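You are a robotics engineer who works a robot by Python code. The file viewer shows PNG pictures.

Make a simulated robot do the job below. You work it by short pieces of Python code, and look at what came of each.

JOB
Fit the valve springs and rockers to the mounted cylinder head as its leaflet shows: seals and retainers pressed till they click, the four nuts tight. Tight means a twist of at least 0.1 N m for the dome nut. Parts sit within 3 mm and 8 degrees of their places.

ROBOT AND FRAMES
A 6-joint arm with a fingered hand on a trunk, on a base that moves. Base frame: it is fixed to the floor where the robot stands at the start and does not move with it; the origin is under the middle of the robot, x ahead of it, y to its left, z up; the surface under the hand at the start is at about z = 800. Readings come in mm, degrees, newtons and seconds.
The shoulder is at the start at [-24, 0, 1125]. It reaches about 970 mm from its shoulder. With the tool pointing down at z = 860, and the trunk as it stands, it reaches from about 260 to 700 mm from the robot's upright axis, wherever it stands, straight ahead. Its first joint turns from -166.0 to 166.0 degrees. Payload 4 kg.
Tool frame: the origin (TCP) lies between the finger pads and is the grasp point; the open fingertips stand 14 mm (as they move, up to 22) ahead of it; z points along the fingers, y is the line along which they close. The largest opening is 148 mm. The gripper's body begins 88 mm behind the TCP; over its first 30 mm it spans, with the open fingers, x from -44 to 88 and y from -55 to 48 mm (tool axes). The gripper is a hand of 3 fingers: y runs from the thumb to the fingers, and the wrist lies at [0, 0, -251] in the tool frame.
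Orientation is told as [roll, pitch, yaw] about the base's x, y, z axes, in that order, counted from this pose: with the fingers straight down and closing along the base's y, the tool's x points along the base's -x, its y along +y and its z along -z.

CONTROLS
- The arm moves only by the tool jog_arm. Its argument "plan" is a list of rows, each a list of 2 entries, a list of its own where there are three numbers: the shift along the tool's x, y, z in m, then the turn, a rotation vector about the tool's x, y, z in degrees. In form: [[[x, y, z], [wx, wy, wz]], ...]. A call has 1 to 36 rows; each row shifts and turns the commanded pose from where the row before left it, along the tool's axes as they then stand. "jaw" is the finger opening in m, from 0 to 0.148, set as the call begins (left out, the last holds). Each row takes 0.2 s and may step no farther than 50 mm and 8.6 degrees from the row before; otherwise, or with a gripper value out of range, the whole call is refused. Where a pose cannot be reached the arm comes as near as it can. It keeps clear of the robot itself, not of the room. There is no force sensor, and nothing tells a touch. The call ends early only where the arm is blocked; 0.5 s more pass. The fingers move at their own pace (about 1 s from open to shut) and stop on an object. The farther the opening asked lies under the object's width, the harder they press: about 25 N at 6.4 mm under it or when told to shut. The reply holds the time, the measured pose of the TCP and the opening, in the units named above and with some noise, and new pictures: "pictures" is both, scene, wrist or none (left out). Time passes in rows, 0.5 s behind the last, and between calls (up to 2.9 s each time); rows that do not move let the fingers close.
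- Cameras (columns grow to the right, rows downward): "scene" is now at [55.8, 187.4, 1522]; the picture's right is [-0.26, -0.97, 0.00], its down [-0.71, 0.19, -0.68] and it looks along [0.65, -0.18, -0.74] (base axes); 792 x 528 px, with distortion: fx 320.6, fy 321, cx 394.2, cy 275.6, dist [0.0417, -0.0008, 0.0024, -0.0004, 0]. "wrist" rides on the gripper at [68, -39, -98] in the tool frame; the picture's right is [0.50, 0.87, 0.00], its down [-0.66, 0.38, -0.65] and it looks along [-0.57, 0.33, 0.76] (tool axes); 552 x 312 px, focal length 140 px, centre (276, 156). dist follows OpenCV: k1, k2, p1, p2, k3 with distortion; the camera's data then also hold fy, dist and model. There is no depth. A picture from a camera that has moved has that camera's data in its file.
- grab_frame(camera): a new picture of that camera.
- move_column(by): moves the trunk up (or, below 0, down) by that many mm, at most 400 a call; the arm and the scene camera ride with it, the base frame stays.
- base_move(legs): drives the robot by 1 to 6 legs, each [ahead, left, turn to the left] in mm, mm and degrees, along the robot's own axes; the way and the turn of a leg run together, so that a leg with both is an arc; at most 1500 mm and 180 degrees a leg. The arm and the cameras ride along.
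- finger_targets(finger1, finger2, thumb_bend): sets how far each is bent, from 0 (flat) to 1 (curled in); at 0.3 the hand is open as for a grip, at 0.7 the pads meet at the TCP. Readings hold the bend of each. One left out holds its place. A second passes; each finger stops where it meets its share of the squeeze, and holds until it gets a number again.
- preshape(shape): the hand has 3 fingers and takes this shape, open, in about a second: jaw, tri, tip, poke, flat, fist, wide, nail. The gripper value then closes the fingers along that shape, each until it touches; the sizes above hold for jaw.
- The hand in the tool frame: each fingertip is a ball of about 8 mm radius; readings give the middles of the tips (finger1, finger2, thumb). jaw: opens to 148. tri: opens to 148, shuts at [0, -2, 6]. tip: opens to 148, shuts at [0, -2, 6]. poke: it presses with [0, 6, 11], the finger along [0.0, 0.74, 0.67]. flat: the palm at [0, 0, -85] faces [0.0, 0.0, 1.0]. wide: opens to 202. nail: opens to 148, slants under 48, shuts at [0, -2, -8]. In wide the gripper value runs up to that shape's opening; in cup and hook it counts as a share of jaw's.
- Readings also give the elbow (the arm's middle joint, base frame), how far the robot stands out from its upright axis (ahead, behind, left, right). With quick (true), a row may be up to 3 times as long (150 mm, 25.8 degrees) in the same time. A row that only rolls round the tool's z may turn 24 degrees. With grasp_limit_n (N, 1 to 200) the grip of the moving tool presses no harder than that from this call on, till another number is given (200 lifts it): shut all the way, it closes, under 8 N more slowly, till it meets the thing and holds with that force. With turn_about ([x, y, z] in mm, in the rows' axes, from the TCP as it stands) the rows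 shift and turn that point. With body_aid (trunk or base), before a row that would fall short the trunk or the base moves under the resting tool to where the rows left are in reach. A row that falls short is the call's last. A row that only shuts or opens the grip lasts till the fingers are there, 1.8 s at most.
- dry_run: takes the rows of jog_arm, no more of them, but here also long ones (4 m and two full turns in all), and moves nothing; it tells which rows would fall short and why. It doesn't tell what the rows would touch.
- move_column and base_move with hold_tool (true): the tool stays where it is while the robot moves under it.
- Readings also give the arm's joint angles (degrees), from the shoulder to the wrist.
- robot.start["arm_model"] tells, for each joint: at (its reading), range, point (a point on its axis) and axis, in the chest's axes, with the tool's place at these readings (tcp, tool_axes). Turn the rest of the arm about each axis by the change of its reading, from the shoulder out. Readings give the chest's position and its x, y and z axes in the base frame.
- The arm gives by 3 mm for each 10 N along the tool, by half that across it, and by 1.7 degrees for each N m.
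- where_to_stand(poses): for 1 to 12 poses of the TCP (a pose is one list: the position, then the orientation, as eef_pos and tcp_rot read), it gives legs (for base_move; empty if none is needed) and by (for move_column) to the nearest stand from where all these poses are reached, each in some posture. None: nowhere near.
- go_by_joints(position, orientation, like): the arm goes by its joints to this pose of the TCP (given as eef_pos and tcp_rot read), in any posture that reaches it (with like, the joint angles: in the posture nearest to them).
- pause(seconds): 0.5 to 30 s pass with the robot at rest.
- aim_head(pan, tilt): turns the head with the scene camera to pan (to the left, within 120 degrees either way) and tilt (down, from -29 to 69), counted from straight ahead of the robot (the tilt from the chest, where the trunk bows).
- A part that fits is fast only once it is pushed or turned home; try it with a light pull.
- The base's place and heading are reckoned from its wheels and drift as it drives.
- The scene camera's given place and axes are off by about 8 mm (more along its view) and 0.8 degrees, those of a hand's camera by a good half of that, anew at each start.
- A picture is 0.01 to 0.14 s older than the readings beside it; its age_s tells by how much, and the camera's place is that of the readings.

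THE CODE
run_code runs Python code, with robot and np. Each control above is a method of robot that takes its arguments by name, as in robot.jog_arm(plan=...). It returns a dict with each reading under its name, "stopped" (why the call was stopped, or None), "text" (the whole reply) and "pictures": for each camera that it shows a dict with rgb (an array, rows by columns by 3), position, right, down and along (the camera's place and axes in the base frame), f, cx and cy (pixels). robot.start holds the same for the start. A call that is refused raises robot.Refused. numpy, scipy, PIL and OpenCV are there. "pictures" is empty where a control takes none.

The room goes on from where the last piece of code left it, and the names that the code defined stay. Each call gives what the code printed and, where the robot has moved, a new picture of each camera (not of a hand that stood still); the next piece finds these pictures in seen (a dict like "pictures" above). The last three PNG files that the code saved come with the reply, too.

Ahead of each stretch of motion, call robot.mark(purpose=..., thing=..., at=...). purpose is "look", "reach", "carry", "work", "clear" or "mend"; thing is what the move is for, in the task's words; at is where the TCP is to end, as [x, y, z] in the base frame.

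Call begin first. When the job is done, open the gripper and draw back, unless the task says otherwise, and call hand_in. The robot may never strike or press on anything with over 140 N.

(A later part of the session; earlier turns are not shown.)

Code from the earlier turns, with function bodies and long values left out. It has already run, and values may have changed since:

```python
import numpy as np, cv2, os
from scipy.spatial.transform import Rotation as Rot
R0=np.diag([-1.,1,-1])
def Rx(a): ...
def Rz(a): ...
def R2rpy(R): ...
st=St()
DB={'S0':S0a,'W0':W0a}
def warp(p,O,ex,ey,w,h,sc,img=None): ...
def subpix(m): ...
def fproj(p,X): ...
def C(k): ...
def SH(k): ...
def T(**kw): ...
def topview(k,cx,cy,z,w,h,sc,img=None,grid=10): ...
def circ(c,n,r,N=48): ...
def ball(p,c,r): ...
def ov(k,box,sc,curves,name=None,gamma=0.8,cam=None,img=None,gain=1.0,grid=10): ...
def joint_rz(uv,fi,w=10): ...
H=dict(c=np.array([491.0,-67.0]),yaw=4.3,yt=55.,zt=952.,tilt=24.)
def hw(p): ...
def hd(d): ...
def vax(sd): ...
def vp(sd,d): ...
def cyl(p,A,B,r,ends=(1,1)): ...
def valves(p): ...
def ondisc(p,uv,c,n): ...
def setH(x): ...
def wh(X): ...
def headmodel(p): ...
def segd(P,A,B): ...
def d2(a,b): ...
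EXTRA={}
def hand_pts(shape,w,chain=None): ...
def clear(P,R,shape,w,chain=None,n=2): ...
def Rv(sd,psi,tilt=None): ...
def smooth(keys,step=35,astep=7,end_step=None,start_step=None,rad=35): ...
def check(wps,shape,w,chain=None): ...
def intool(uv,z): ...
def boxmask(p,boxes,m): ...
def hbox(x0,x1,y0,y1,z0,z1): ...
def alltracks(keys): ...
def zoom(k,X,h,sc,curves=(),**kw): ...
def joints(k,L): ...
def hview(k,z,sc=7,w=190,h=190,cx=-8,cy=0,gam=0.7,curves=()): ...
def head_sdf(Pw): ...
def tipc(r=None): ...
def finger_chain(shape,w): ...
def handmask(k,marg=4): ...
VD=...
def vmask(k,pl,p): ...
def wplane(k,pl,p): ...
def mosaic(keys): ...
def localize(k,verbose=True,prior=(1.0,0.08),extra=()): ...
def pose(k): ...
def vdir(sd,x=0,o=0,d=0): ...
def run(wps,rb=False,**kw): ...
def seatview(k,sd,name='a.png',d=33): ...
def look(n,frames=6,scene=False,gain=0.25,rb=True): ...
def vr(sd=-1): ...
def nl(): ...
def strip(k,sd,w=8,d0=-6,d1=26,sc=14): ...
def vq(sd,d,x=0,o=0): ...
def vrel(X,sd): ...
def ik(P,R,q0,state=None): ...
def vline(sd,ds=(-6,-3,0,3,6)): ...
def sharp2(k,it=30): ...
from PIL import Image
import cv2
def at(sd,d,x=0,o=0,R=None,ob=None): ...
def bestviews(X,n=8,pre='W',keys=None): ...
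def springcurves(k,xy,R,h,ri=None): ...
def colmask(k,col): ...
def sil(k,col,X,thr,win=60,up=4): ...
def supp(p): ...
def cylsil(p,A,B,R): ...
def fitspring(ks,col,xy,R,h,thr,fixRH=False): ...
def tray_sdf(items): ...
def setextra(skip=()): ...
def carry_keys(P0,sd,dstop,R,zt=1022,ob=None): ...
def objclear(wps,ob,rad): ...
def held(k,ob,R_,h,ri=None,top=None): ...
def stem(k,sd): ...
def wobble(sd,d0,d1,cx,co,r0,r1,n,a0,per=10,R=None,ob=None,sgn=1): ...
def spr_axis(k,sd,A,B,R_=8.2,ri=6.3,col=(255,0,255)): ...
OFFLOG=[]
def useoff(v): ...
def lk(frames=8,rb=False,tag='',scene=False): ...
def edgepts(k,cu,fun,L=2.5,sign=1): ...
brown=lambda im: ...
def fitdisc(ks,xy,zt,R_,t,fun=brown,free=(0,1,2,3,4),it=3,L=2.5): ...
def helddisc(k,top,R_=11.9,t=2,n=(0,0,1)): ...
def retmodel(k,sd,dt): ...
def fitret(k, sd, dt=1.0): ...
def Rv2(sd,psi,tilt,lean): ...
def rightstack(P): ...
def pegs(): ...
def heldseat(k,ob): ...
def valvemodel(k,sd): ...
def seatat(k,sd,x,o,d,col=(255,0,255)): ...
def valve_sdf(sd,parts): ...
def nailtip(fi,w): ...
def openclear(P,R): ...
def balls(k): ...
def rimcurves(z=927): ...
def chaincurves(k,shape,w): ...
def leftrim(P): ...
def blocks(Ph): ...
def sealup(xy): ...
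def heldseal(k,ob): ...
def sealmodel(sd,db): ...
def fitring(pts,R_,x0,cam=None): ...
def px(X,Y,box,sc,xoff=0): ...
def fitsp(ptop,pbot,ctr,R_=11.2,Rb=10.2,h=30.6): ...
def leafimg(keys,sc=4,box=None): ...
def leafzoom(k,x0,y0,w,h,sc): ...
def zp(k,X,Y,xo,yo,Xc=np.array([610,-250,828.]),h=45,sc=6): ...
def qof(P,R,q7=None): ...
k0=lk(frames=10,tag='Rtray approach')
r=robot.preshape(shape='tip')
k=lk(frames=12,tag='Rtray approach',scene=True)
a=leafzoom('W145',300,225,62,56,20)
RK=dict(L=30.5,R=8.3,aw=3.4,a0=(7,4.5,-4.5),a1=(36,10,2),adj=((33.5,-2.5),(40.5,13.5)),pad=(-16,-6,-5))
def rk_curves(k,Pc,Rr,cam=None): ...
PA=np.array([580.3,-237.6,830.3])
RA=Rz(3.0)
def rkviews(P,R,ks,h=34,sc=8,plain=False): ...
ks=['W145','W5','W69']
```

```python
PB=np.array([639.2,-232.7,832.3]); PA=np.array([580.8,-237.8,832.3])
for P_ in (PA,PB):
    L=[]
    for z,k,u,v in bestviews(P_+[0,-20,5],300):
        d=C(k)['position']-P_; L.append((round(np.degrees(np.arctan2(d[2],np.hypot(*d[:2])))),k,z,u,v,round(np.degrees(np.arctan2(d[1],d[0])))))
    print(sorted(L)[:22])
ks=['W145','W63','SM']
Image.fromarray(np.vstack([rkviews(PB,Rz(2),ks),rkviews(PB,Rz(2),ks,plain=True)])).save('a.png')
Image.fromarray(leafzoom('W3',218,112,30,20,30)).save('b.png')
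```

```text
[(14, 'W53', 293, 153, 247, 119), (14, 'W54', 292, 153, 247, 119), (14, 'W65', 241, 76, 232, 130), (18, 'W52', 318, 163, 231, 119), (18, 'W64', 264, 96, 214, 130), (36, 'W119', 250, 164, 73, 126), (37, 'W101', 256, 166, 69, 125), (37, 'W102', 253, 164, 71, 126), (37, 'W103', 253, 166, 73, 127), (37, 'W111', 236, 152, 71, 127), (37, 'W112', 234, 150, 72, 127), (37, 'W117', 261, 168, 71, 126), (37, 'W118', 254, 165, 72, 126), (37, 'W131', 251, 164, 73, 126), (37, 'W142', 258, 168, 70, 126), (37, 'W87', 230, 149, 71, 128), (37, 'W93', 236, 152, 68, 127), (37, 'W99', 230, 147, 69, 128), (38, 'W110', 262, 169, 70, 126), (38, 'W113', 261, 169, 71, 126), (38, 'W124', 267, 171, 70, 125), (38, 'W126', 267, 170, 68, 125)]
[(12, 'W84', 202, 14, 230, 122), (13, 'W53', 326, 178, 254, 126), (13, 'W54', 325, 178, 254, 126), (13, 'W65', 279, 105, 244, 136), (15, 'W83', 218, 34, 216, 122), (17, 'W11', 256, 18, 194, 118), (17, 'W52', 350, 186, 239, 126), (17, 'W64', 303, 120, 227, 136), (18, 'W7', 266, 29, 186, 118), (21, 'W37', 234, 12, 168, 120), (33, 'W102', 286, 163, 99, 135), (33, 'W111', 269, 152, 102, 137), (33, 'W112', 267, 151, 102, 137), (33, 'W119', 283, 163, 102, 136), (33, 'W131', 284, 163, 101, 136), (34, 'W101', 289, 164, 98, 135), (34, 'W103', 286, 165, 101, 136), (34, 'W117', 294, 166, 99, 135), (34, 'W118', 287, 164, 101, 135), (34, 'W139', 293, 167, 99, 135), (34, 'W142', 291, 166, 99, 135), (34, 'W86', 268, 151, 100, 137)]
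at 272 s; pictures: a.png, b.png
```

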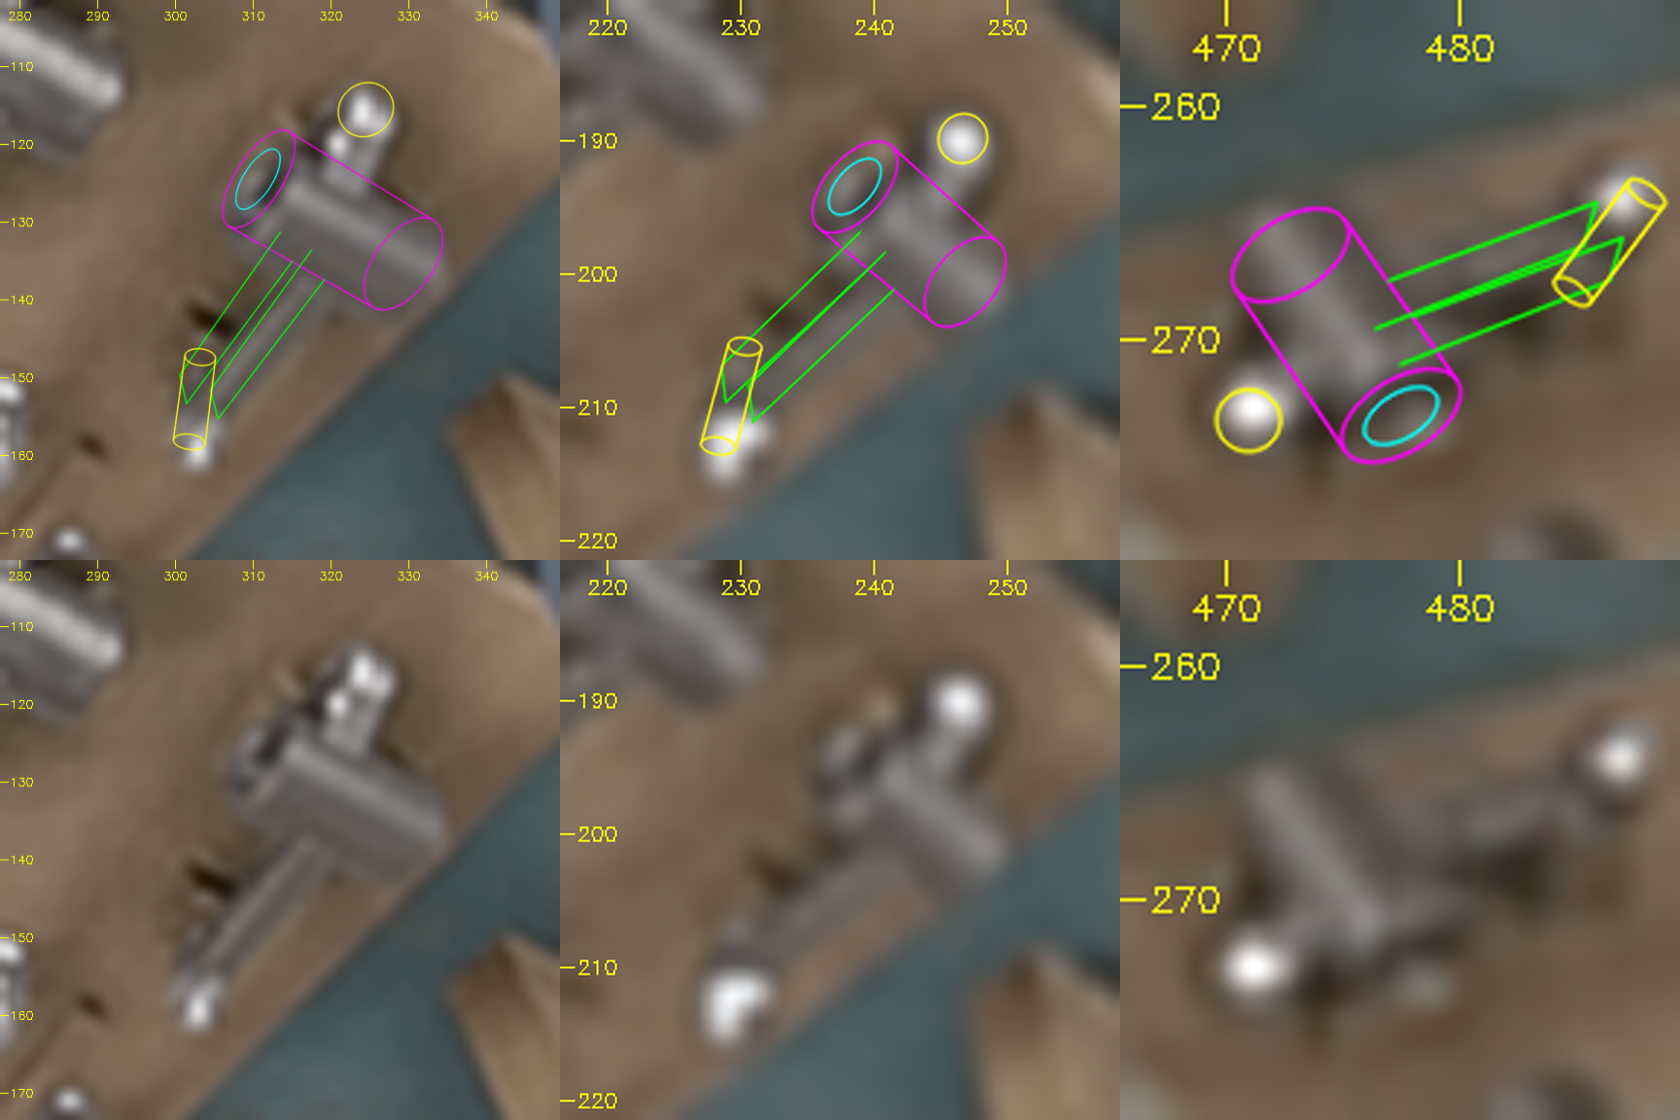

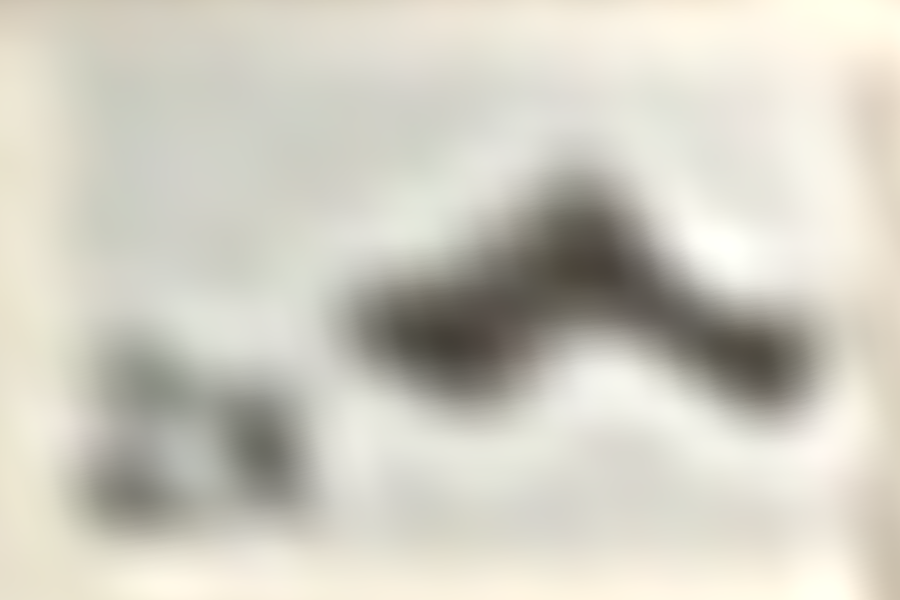

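```python
print(H, list(EXTRA))
def Ry_(a): return Rot.from_euler('y',a,degrees=True).as_matrix()
def rk_seat(sd,dz=0,dx=0,dy=0): return hw([dx,sd*H['by']+dy,H['bz']+dz]), Rz(H['yaw']+(0 if sd<0 else 180))
def rk_grip(psi,tau,lam,u=26.5,zc=6.5,w=9.4):
    """TCP pose in the rocker frame; tau>0: hand's top leans outward; lam>0: top leans toward the two fingers"""
    R=Rx(tau)@Rz(psi)@R0@Rx(0); R=R@Rx(lam)
    r=8+w/2; cen=np.array([0,-r/4,5.8])
    return np.array([0,-u,zc])-R@cen,R
print('top leans',-rk_grip(-90,0,10)[1][:,2],-rk_grip(-90,10,0)[1][:,2])
for tau in (-10,0,8):
  for lam in (0,6,12,18):
    Pg_,Rg_=rk_grip(-90,tau,lam); Ps,Rs=rk_seat(-1)
    print(tau,lam,clear(Ps+Rs@Pg_,Rs@Rg_,'tip',9.4,n=3),clear(Ps+Rs@Pg_,Rs@Rg_,'tip',15,n=1))
```

```text
{'c': array([491.77, -68.68]), 'yaw': np.float64(4.824190951643415), 'yt': np.float64(55.268042368982385), 'zt': np.float64(952.618539252756), 'tilt': np.float64(24.803046663011816), 'dg': np.float64(23.572296100372775), 'dp': np.float64(36.87754101324194), 'rp': np.float64(14.298821992926689), 'sx': 37.3, 'sy': 40.4, 'ztop': 973.0, 'zstud': 981.0, 'bx': 16.5, 'by': 22.8, 'bz': 956.0} ['R', 'rimL', 'blocks', 'parts']
top leans [0.17 0.   0.98] [-0.   -0.17  0.98]
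-10 0 [(-2.7, 'tower', 'f2l2'), (-2.2, 'stud', 'f2l1'), (-1.8, 'boss', 'f0l2')] [(-4.3, 'tower', 'f2l2')]
-10 6 [(-3.3, 'boss', 'f0l2'), (-0.4, 'cradle', 'f0l2'), (-0.1, 'tower', 'f2l2')] [(-5.0, 'boss', 'f0l2')]
-10 12 [(-4.7, 'boss', 'f0l2'), (-1.7, 'wall', 'f0l1'), (-1.3, 'cradle', 'f0l2')] [(-6.2, 'boss', 'f0l2')]
-10 18 [(-6.0, 'boss', 'f0l2'), (-4.6, 'wall', 'f0l1'), (-2.3, 'cradle', 'f0l2')] [(-7.5, 'boss', 'f0l2')]
0 0 [(-2.2, 'tower', 'f2l2'), (-0.0, 'stud', 'f2l1'), (0.9, 'boss', 'f0l2')] [(-3.7, 'tower', 'f2l2')]
0 6 [(-0.3, 'boss', 'f0l2'), (0.4, 'tower', 'f2l2'), (1.0, 'cradle', 'f0l2')] [(-2.1, 'boss', 'f0l2')]
0 12 [(-1.6, 'boss', 'f0l2'), (0.1, 'cradle', 'f0l2'), (0.1, 'tower', 'f0l2')] [(-3.3, 'boss', 'f0l2')]
0 18 [(-2.9, 'boss', 'f0l2'), (-1.5, 'tower', 'f0l1'), (-1.4, 'wall', 'f0l1')] [(-4.7, 'boss', 'f0l2')]
8 0 [(-1.6, 'tower', 'f2l2'), (1.2, 'R', 'f2l2'), (2.0, 'stud', 'f2l1')] [(-3.1, 'tower', 'f2l2')]
8 6 [(0.9, 'tower', 'f2l2'), (1.7, 'boss', 'f0l2'), (2.2, 'R', 'f2l2')] [(-0.5, 'tower', 'f2l2')]
8 12 [(0.4, 'tower', 'f0l2'), (0.6, 'boss', 'f0l2'), (1.5, 'cradle', 'f0l2')] [(-1.3, 'boss', 'f0l2')]
8 18 [(-1.5, 'tower', 'f0l2'), (-0.7, 'boss', 'f0l2'), (0.3, 'wall', 'f0l1')] [(-2.5, 'boss', 'f0l2')]
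at 272 s; pictures: none, as the robot has not moved
```

```python
EXTRA['Lv']=lambda Ph:np.min([segd(hw(Ph),vq(1,14),vq(1,30))-11.2,d2(np.linalg.norm(np.cross(hw(Ph)-vq(1,0),vax(1)),axis=1)-12,(hw(Ph)-vq(1,2.6))@vax(1))],0)
res=[]
for u in (26.5,28,29.5):
 for tau in (-5,0,5,10):
  for lam in (0,4,8,12):
    Pg_,Rg_=rk_grip(-90,tau,lam,u)
    for dz in (0,2,4,6,8,10):
        Ps,Rs=rk_seat(-1,dz); c=min(clear(Ps+Rs@Pg_,Rs@Rg_,'tip',9.4,n=1)[0],clear(Ps+Rs@Pg_,Rs@Rg_,'tip',16.5,n=1)[0])
        if c[0]>=0.8: res.append((dz,-c[0],u,tau,lam,c[1:])); break
for x in sorted(res)[:25]: print(x)
# B': thumb on the arm's end, two fingers on its sides
print("B'")
for tau in (0,10,20,30):
  for uc in (36,38):
    R=Rx(tau)@Rz(0)@R0; cen=np.array([0,0,5.8]); Pg_=np.array([0,-uc,8.])-R@cen
    for dz in (0,3):
        Ps,Rs=rk_seat(-1,dz); print(tau,uc,dz,clear(Ps+Rs@Pg_,Rs@R,'tip',8,n=2),clear(Ps+Rs@Pg_,Rs@R,'tip',14,n=1))
```

```text
(2, -1.5, 28, 10, 8, ('tower', 'f2l2'))
(2, -1.5, 29.5, 10, 8, ('tower', 'f0l2'))
(2, -0.9, 29.5, 5, 8, ('tower', 'f0l2'))
(2, -0.8, 29.5, 10, 4, ('tower', 'f2l2'))
(4, -1.9, 26.5, 10, 8, ('boss', 'f0l2'))
(4, -1.8, 28, 5, 8, ('boss', 'f0l2'))
(4, -1.6, 28, 10, 12, ('tower', 'f0l2'))
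(4, -1.4, 29.5, 10, 12, ('tower', 'f0l2'))
(4, -1.3, 26.5, 10, 12, ('boss', 'f0l2'))
(4, -1.3, 29.5, 5, 4, ('tower', 'f2l2'))
(4, -1.2, 29.5, 0, 8, ('tower', 'f0l2'))
(4, -1.1, 28, 5, 12, ('tower', 'f0l2'))
(4, -1.1, 28, 10, 4, ('tower', 'f2l2'))
(4, -0.9, 26.5, 5, 8, ('boss', 'f0l2'))
(4, -0.9, 29.5, 0, 4, ('tower', 'f2l2'))
(4, -0.8, 28, 0, 8, ('boss', 'f0l2'))
(6, -1.8, 28, 5, 4, ('tower', 'f2l2'))
(6, -1.8, 29.5, -5, 4, ('tower', 'f2l2'))
(6, -1.7, 26.5, 5, 12, ('boss', 'f0l2'))
(6, -1.6, 26.5, 10, 4, ('tower', 'f2l2'))
(6, -1.6, 28, 0, 4, ('tower', 'f2l2'))
(6, -1.6, 29.5, 5, 12, ('tower', 'f0l2'))
(6, -1.5, 28, 0, 12, ('boss', 'f0l2'))
(6, -1.5, 29.5, -5, 8, ('tower', 'f0l2'))
(6, -1.4, 26.5, 5, 4, ('tower', 'f2l2'))
B'
0 36 0 [(-1.2, 'tower', 'f0l2'), (-0.5, 'stud', 'f1l1')] [(-2.7, 'tower', 'f1l2')]
0 36 3 [(0.8, 'tower', 'f0l2'), (1.3, 'stud', 'f1l1')] [(-0.9, 'tower', 'f1l2')]
0 38 0 [(-0.9, 'tower', 'f0l2'), (0.0, 'stud', 'f1l1')] [(-2.5, 'tower', 'f1l2')]
0 38 3 [(1.1, 'tower', 'f0l2'), (2.0, 'stud', 'f1l1')] [(-0.6, 'tower', 'f1l2')]
10 36 0 [(0.4, 'tower', 'f0l2'), (2.3, 'stud', 'f1l1')] [(-1.2, 'tower', 'f0l2')]
10 36 3 [(2.3, 'tower', 'f0l2'), (3.7, 'stud', 'f0l1')] [(0.7, 'tower', 'f0l2')]
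10 38 0 [(1.0, 'tower', 'f0l2'), (3.3, 'stud', 'f1l1')] [(-0.5, 'tower', 'f0l2')]
10 38 3 [(2.9, 'tower', 'f0l2'), (4.7, 'stud', 'f0l1')] [(1.2, 'tower', 'f0l2')]
20 36 0 [(2.1, 'tower', 'f0l2'), (5.1, 'stud', 'f1l1')] [(0.4, 'tower', 'f1l2')]
20 36 3 [(3.8, 'tower', 'f0l2'), (6.4, 'stud', 'f1l1')] [(2.1, 'tower', 'f0l2')]
20 38 0 [(3.0, 'tower', 'f0l2'), (6.4, 'stud', 'f1l1')] [(1.2, 'tower', 'f1l2')]
20 38 3 [(4.6, 'tower', 'f0l2'), (7.6, 'stud', 'f1l1')] [(2.9, 'tower', 'f0l2')]
30 36 0 [(3.7, 'tower', 'f0l2'), (5.3, 'R', 'f2l2')] [(2.1, 'tower', 'f1l2')]
30 36 3 [(5.3, 'tower', 'f0l2'), (8.0, 'R', 'f2l2')] [(3.5, 'tower', 'f0l2')]
30 38 0 [(4.8, 'tower', 'f0l2'), (6.2, 'R', 'f2l2')] [(3.1, 'tower', 'f0l2')]
30 38 3 [(6.3, 'tower', 'f0l2'), (8.9, 'R', 'f2l2')] [(4.4, 'tower', 'f0l2')]
at 272 s; pictures: none, as the robot has not moved
```

```python
print('dark A',T(W145=(264.6,123.2),W69=(203.1,206.8)))
print('dark B',T(W145=(304.6,142.6),W63=(233.3,203.3)))
print('pegA',T(W145=(290.6,105.3),W5=(228,85.8)))
def nutc(k,xy,z0,h=20,R_=7.5):
    c=C(k); return list(cyl(c,np.r_[xy,z0],np.r_[xy,z0+h-7],R_))+[ball(c,np.r_[xy,z0+h-6.3],6.3)]
NUT={1:(561.5,-302),2:(612.5,-293.5),3:(648,-319),4:(652,-362)}
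rows=[]
for n in NUT:
    X=np.r_[NUT[n],831.]
    rows.append(np.hstack([cv2.resize(zoom(k,X,int(25*140/((X-C(k)['position'])@C(k)['along'])*(2.3 if k[0]=='S' else 1))+2,12,nutc(k,NUT[n],821.3),gamma=0.7),(300,300),interpolation=cv2.INTER_AREA) for k in ['W145','W5','W63','W99','W6','S128']]))
Image.fromarray(np.vstack(rows)).save('a.png')
```

```text
dark A (array([ 576.14, -260.74,  832.76]), array([ 0.31, -0.27, -0.45,  0.25]))
dark B (array([ 627.85, -251.83,  844.48]), array([ 0.11, -0.15, -0.21,  0.2 ]))
pegA (array([ 592.89, -229.84,  820.24]), array([ 0.14, -0.55, -0.89,  0.25]))
at 272 s; pictures: a.png
```

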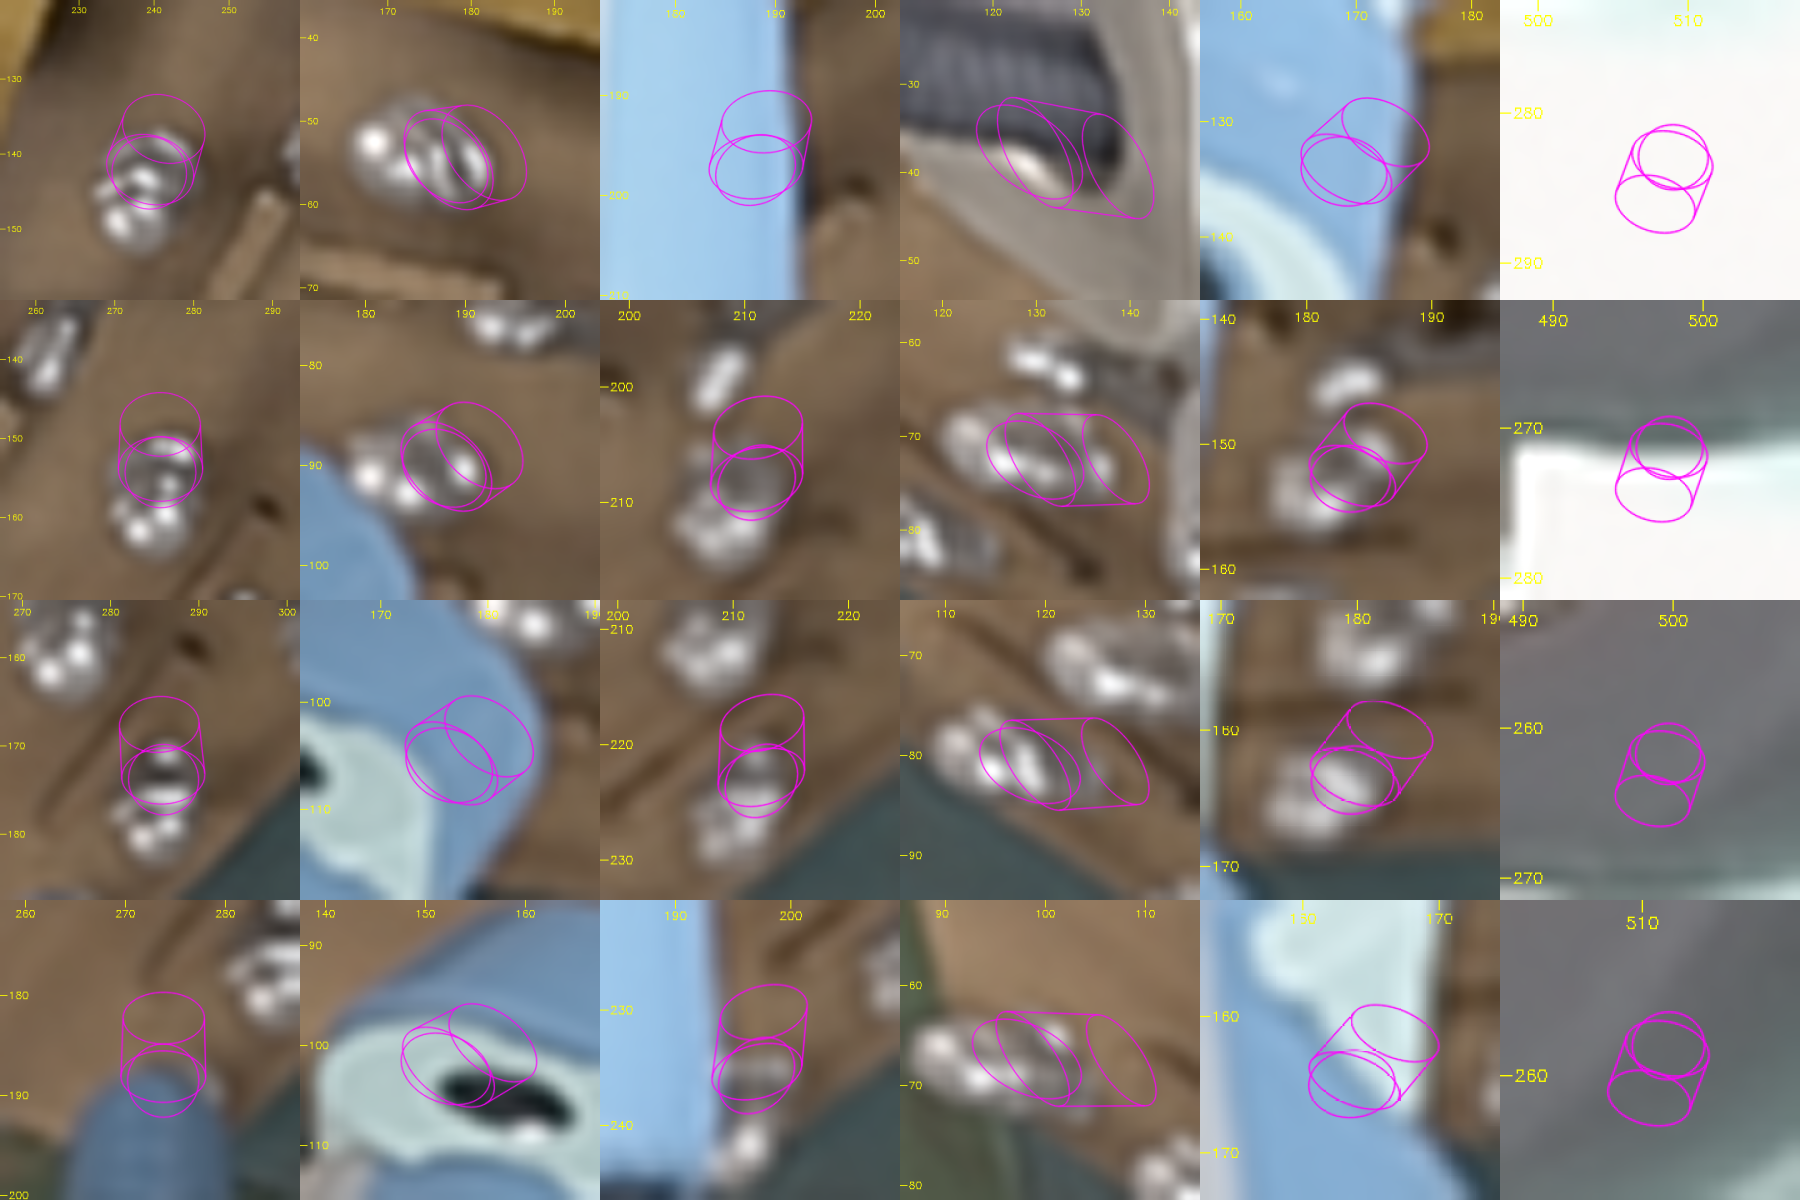

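```python
print('n1 dome',T(W145=(237.8,148.3),W5=(170.7,53.6)))
print('n2 dome',T(W145=(275.0,160.3),W5=(181.3,90.3),W63=(208,212.3),W99=(123.7,70.7),W6=(180.3,153.8)))
print('n3 dome',T(W145=(284.7,178.8),W63=(209.3,227),W99=(112.3,79.8),W6=(176.3,164.7)))
X=np.array([482,-220,822.])
ks=['W145','W5','W49','W63','W13','W6','W1','SM']
print([(k,fproj(C(k),X).round(0)) for k in ks])
ims=[]
for k in ['W145','W49','W63','W6']:
    ims.append(np.vstack([topview(k,490,-230,z,70,70,6) for z in (821,826)]))
Image.fromarray(np.hstack(ims)).save('a.png')
ims=[]
for k in ['W145','W49','W5','W99']:
    ims.append(np.vstack([topview(k,655,-215,821,70,70,6),topview(k,600,-330,821,70,70,6)]))
Image.fromarray(np.hstack(ims)).save('b.png')
```

```text
n1 dome (array([ 562.95, -312.06,  834.47]), array([-0.22, -0.35, -0.27,  0.39]))
n2 dome (array([ 615.9 , -303.59,  836.27]), array([-0.94,  0.08,  0.56,  0.76,  0.1 ,  0.16,  0.49, -0.16, -0.6 ,  0.49]))
n3 dome (array([ 650.87, -328.02,  837.64]), array([-0.34,  0.09,  0.61,  0.19,  0.42, -0.48, -0.15,  0.58]))
[('W145', array([[194.,  27.]])), ('W5', array([[237.,   2.]])), ('W49', array([[178., 155.]])), ('W63', array([[194., 138.]])), ('W13', array([[191., 139.]])), ('W6', array([[196.,  93.]])), ('W1', array([[132., -66.]])), ('SM', array([[496., 313.]]))]
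at 272 s; pictures: a.png, b.png
```

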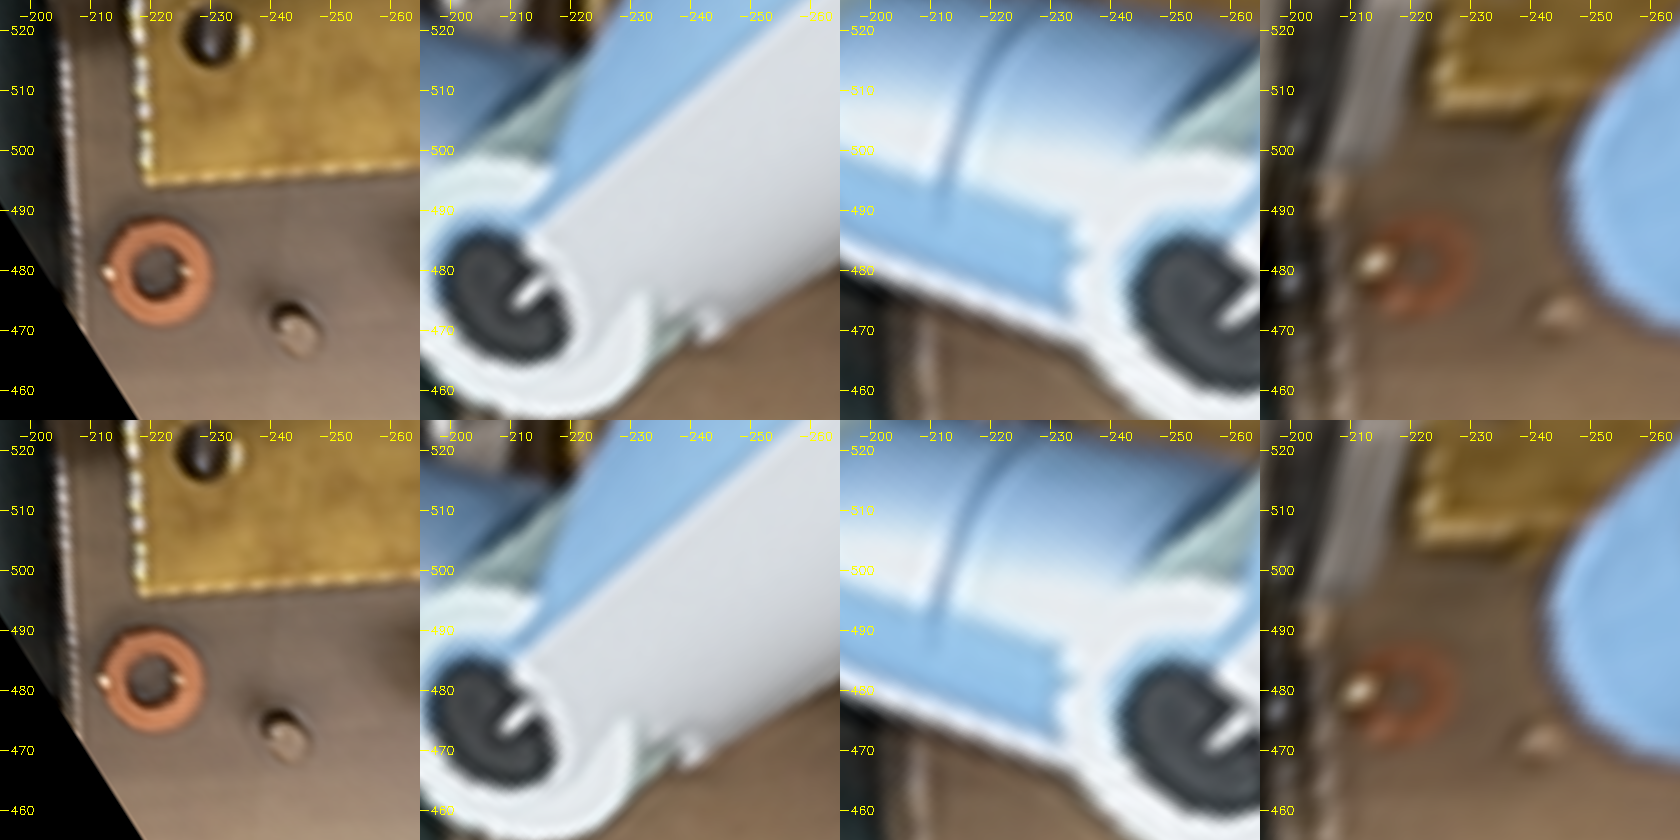

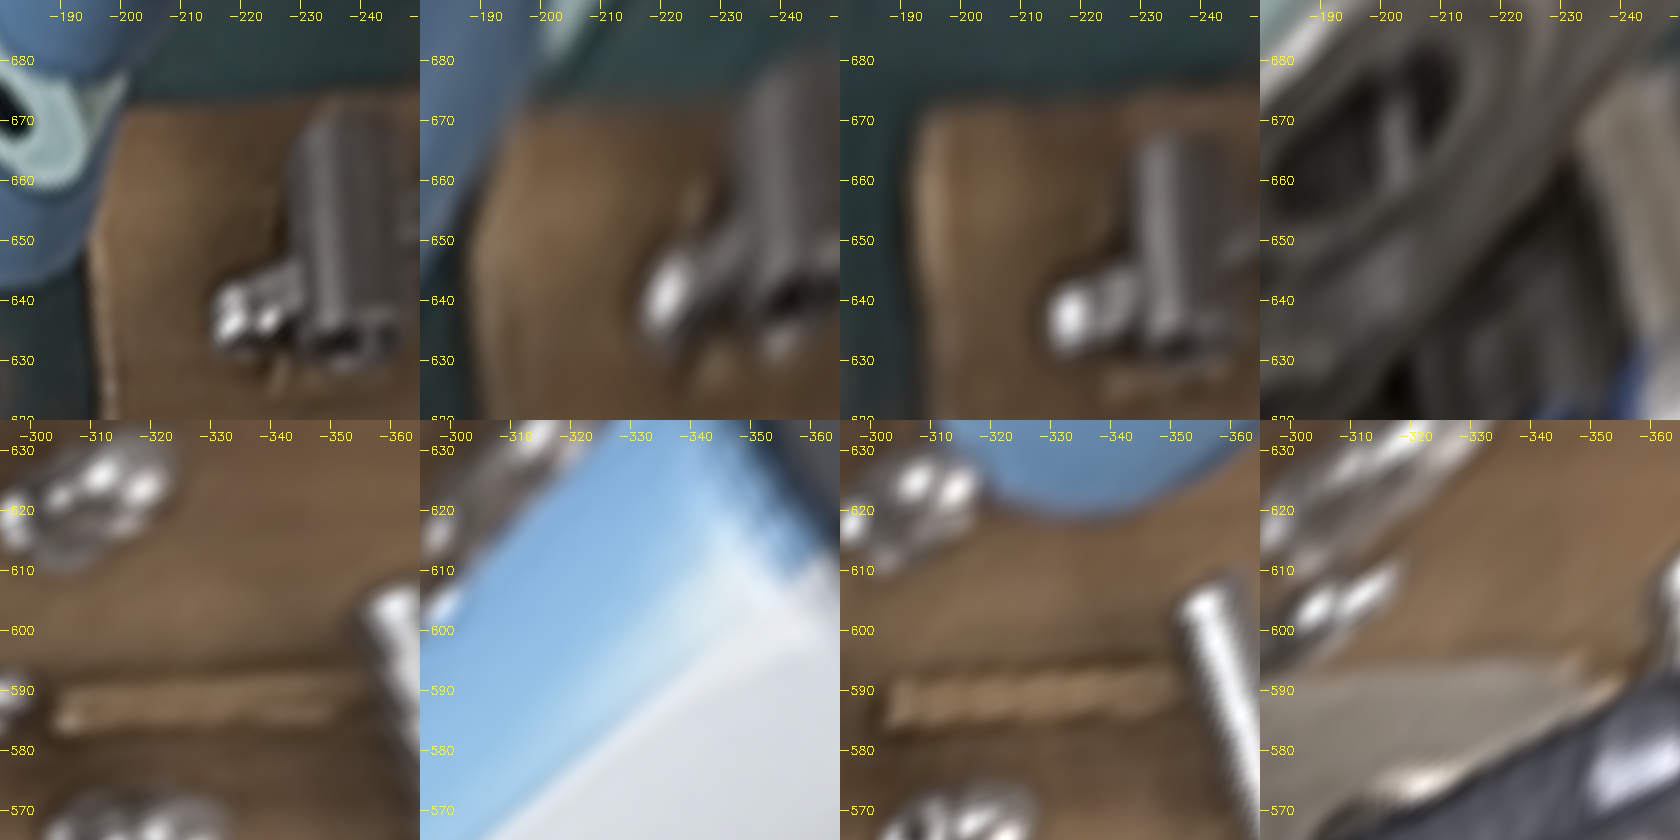

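```python
NUT={1:(563,-312),2:(616,-303.5),3:(651,-328),4:(656,-372)}
RT={f'n{i}':(x,y,8,843) for i,(x,y) in NUT.items()}
EXTRA['rtray']=tray_sdf(list(RT.values()))
PA=np.array([581.3,-238.0,832.3]); RA=Rz(3.0)
Pg_,Rg_=rk_grip(-90,2,6,28,6.8); Pg=PA+RA@Pg_; Rg=RA@Rg_; print(Pg,R2rpy(Rg),clear(Pg,Rg,'tip',36))
useoff([1.2,0.5,2.5])
wps=smooth([(Pg+[0,0,20],Rg)],12,4)
r=run(wps,hold=1,jaw=0.044,grasp_limit_n=200)
k=lk(frames=12,tag='Rtray approach')
Image.fromarray(np.hstack([ov(k,(235,85,315,175),10,rk_curves(k,PA,RA),gamma=0.6),ov(k,(235,85,315,175),10,[],gamma=0.6)])).save('a.png')
```

```text
[ 586.53 -265.95  844.53] [ -6.   2. -87.] [(-0.7, 'rtray', 'f1l2'), (36.0, 'flange', 'cam')]
t 272.8 pos [589.0, -269.7, 863.7] rot [-5.6, 2.1, -87.0] w 85.8 stop None | err [ 2.47 -3.75 -0.83] aerr [ 0.12 -0.39 -0.01] | q [23.6, 62.9, 0.0, 44.2, 2.5, 71.9, -27.5]
  tips [[39.4, 21.9, 6.5], [-38.1, 22.1, 6.3], [-0.1, -53.6, 5.4]] [0.5, 0.5, 0.43]
  loc W146 [ 1.04 -1.36 -0.29 -0.02 -0.03  0.04] n {'table': 1} med 0.2 sd [0.76 0.6  0.69]
  true [ 589.39 -267.75  864.61] true-cmd [ 2.85 -1.8   0.08] [ 0.05 -0.36  0.18]
  raw offset [ 4.05 -1.3   2.58] Rtray approach
at 273 s; pictures: scene, wrist, a.png
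```

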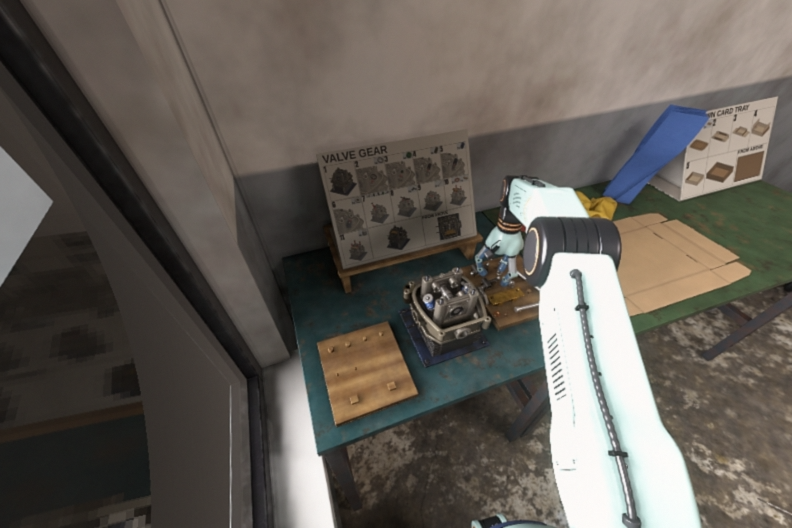

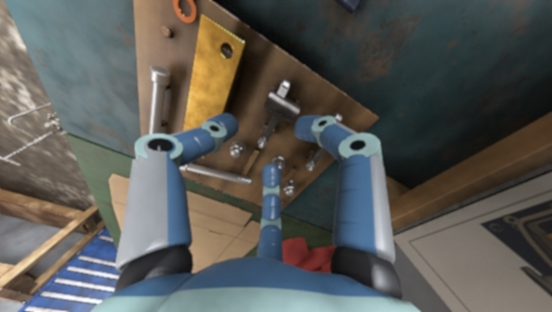

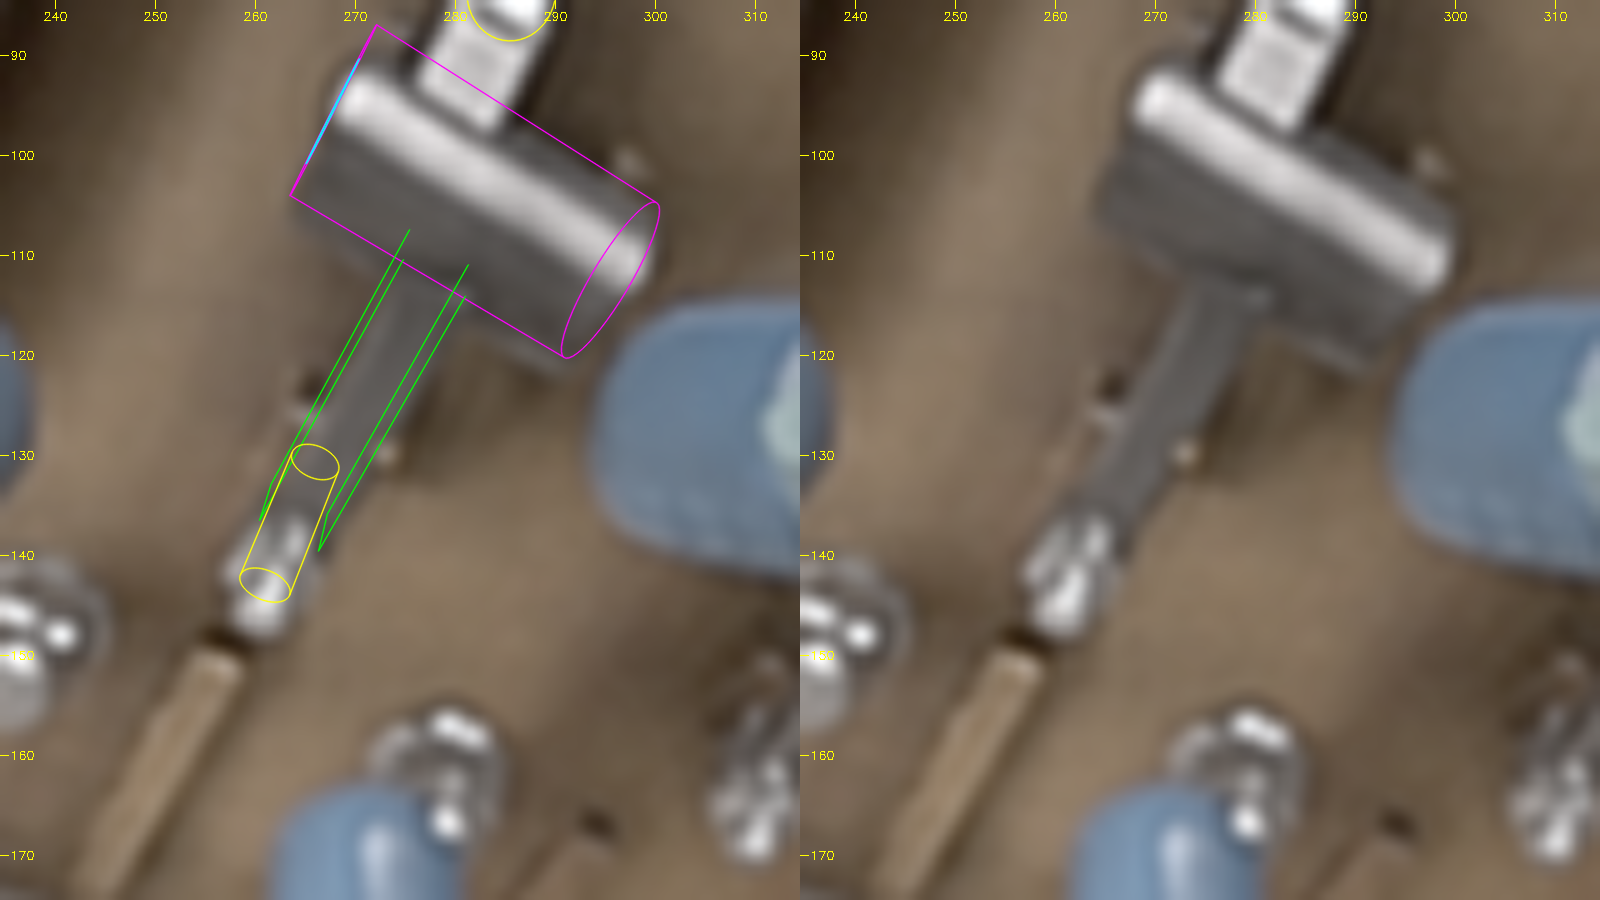

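```python
def enh(k,box,sc,lo=25,hi=130,curves=()):
    im=np.clip((SH(k)-lo)/(hi-lo),0,1)*255
    return ov(k,box,sc,list(curves),img=im,gamma=1.0,grid=5)
PB=np.array([640.3,-233.5,831.0])
a=enh('W145',(295,110,340,166),16); b=enh('W145',(295,110,340,166),16,curves=rk_curves('W145',PB,Rz(2)))
Image.fromarray(np.hstack([a,b])).save('a.png')
ks=[f'W{i}' for i in (19,20,21,22,23,49,50,58,59,60,61,62,69)]
# average the near-identical views on the rocker's mid plane (side view, u-z)
def sideview(ks,P,R,sc=14):
    O=P+R@[0,25,25]; out=[warp(C(k),O,R@[0,-1.,0],np.array([0,0,-1.]),75,45,sc,SH(k)) for k in ks]
    return (np.clip((np.mean(out,0)-20)/110,0,1)*255).astype(np.uint8)
def sgrid(a,sc=14):
    a=np.ascontiguousarray(a)
    for u in range(-20,50,10): cv2.line(a,(int((u+25)*sc),0),(int((u+25)*sc),a.shape[0]),(255,255,0),1); cv2.putText(a,str(u),(int((u+25)*sc)+2,14),0,0.5,(255,255,0),1)
    for z in range(-15,25,5): cv2.line(a,(0,int((25-z)*sc)),(a.shape[1],int((25-z)*sc)),(255,255,0) if z%10==0 else (120,120,0),1); cv2.putText(a,str(z),(2,int((25-z)*sc)-2),0,0.5,(255,255,0),1)
    return a
Image.fromarray(np.vstack([sgrid(sideview(ks,PB,Rz(2))),sgrid(sideview(['W145','W144'][:1],PB,Rz(2)))])).save('b.png')
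```

```text
at 273 s; pictures: a.png, b.png
```

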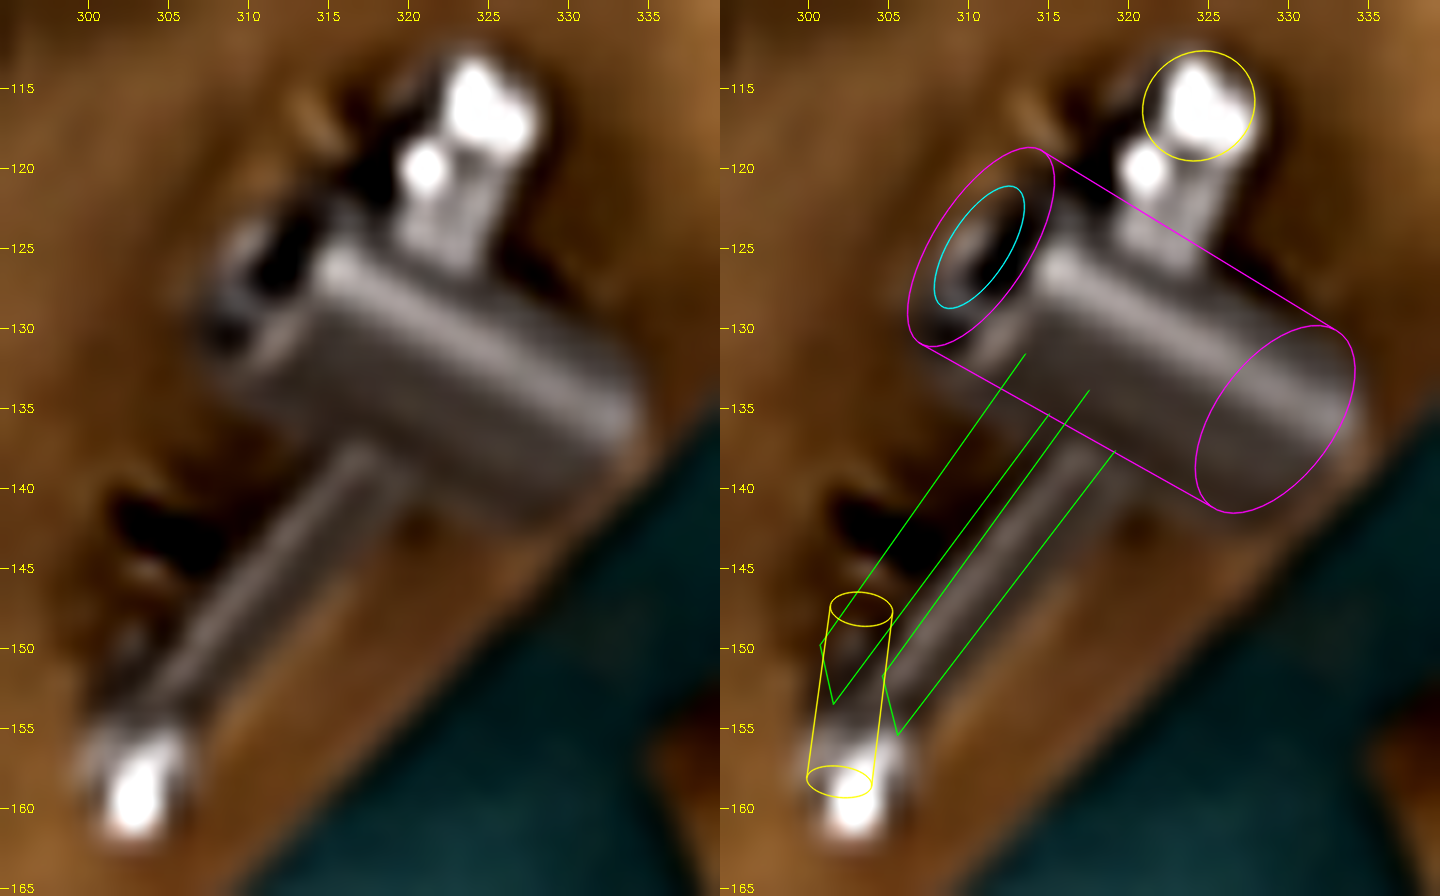

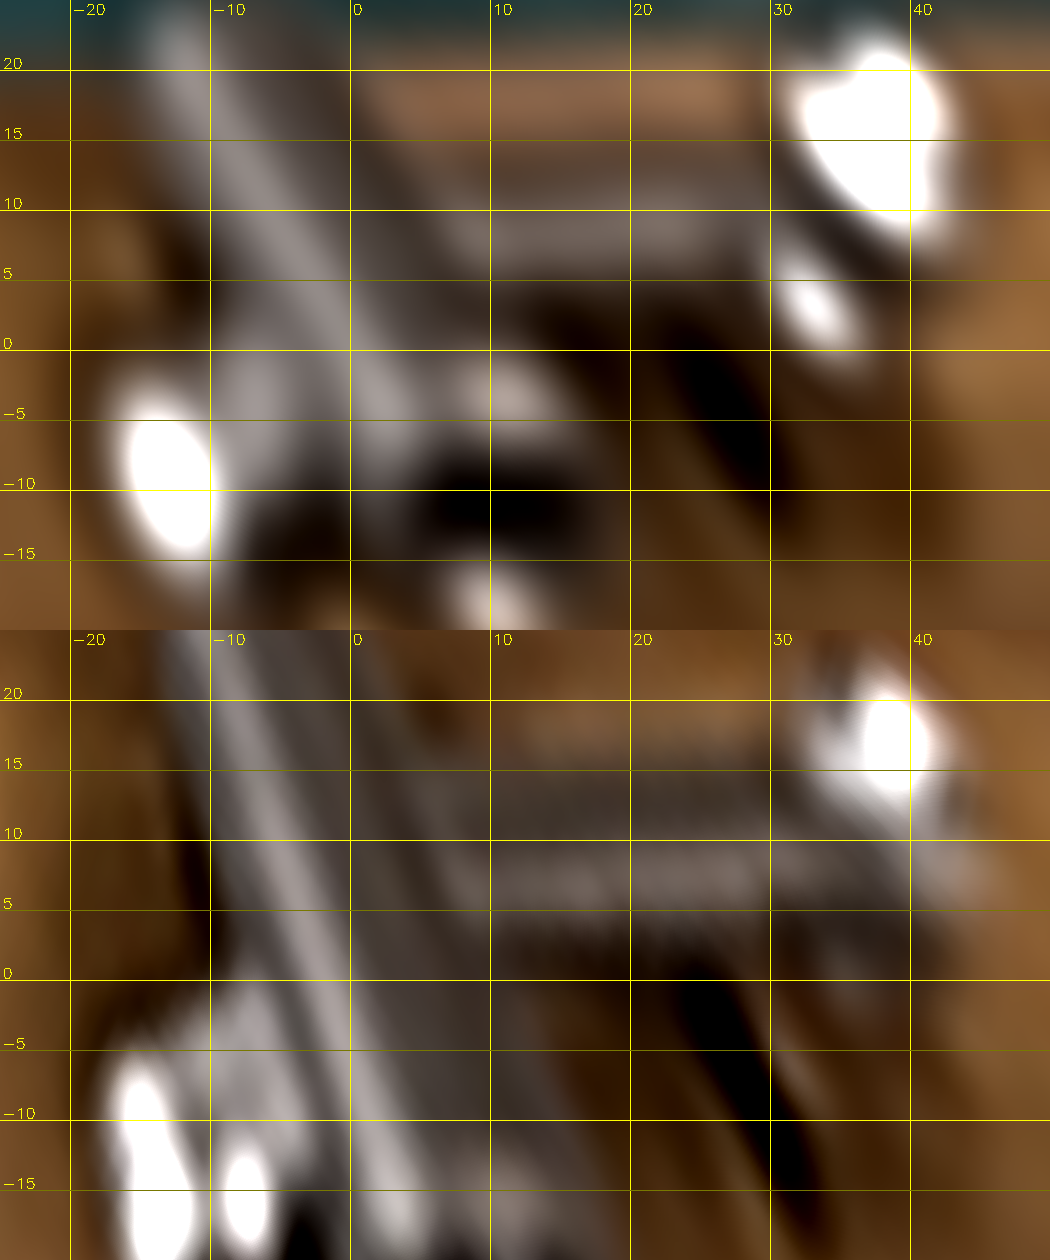

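```python
def lmatch(k,LM,S=5,sc=3,thr=0.75,cam=None):
    out=[]; p=cam or C(k); hm=handmask(k).astype(np.float32)
    for ref,X,h in LM:
        X=np.array(X,float); ex=np.array([0,-1.,0]); ey=np.array([-1.,0,0])
        if (X-p['position'])@p['along']<30: continue
        g=lambda kk,c,hh,im:warp(c,X-ex*hh-ey*hh,ex,ey,2*hh,2*hh,sc,im)
        if g(k,p,h+1,hm).min()<0.5: continue
        lg=lambda a:cv2.GaussianBlur(np.log(np.maximum(a,0)+10).astype(np.float32),(0,0),1.5)
        A=lg(g(ref,C(ref),h,DB[ref]['f32'])); B=lg(g(k,p,h+S,DB[k]['f32']))
        r=subpix(cv2.matchTemplate(B,A,cv2.TM_CCOEFF_NORMED))
        if r and r[2]>thr: out.append((X,fproj(p,X+(r[0]/sc-S)*ex+(r[1]/sc-S)*ey)[0]))
    return out
def z_on(k,x,y,z0,z1):
    c=C(k)['position']; X=np.array([x,y,z0]); return c+(X-c)*(c[2]-z1)/(c[2]-z0)
tv=lambda X,Y:(690-Y/6,-180-X/6)
ZP=838.3
LMR=[('W145',z_on('W145',*tv(*p),830,z),h) for p,z,h in [((288,1018),ZP,7),((802,985),ZP,7),((214,960),ZP,6),((228,1158),ZP,6),((868,918),ZP,6),((882,1110),ZP,6),((237,1241),822.5,10),((368,1297),825,6),((985,972),826,8),((715,640),826,6),((683,318),824,6),((1200,1060),830,9)]]
for l in LMR: print(l[1])
def reloc(k,LM,prior=(1.5,0.1)):
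    VD.pop(k,None); ex_=lmatch(k,LM); localize(k,False,prior,ex_); ex_=lmatch(k,LM,S=2); localize(k,True,prior,ex_); P,R=pose(k); st.Pt,st.Rt=P,R
    m=P-(st.P-st.off); print('  true',P,'true-cmd',P-st.P,'raw',m); OFFLOG.append((k,'reloc',P.copy(),m.copy())); return P,R
reloc('W146',LMR)
PA=np.array([580.4,-237.6,831.5])
Image.fromarray(np.hstack([ov('W146',(245,75,315,155),10,rk_curves('W146',PA,RA),gamma=0.6),ov('W145',(240,75,310,155),10,rk_curves('W145',PA,RA),gamma=0.6)])).save('a.png')
```

```text
[ 521.6  -225.82  838.3 ]
[ 526.81 -306.91  838.3 ]
[ 530.75 -214.15  838.3 ]
[ 499.52 -216.36  838.3 ]
[ 537.38 -317.32  838.3 ]
[ 507.09 -319.53  838.3 ]
[ 480.22 -221.06  822.5 ]
[ 471.57 -243.07  825.  ]
[ 527.59 -348.21  826.  ]
[ 584.34 -302.05  826.  ]
[ 640.59 -297.95  824.  ]
[ 513.33 -380.    830.  ]
  loc W146 [-0.81 -0.41 -0.56 -0.    0.01 -0.06] n {'x': 5} med 0.66 sd [0.33 0.29 0.64]
  true [ 587.36 -266.81  864.3 ] true-cmd [ 0.82 -0.85 -0.23] raw [ 2.02 -0.35  2.27]
at 273 s; pictures: a.png
```

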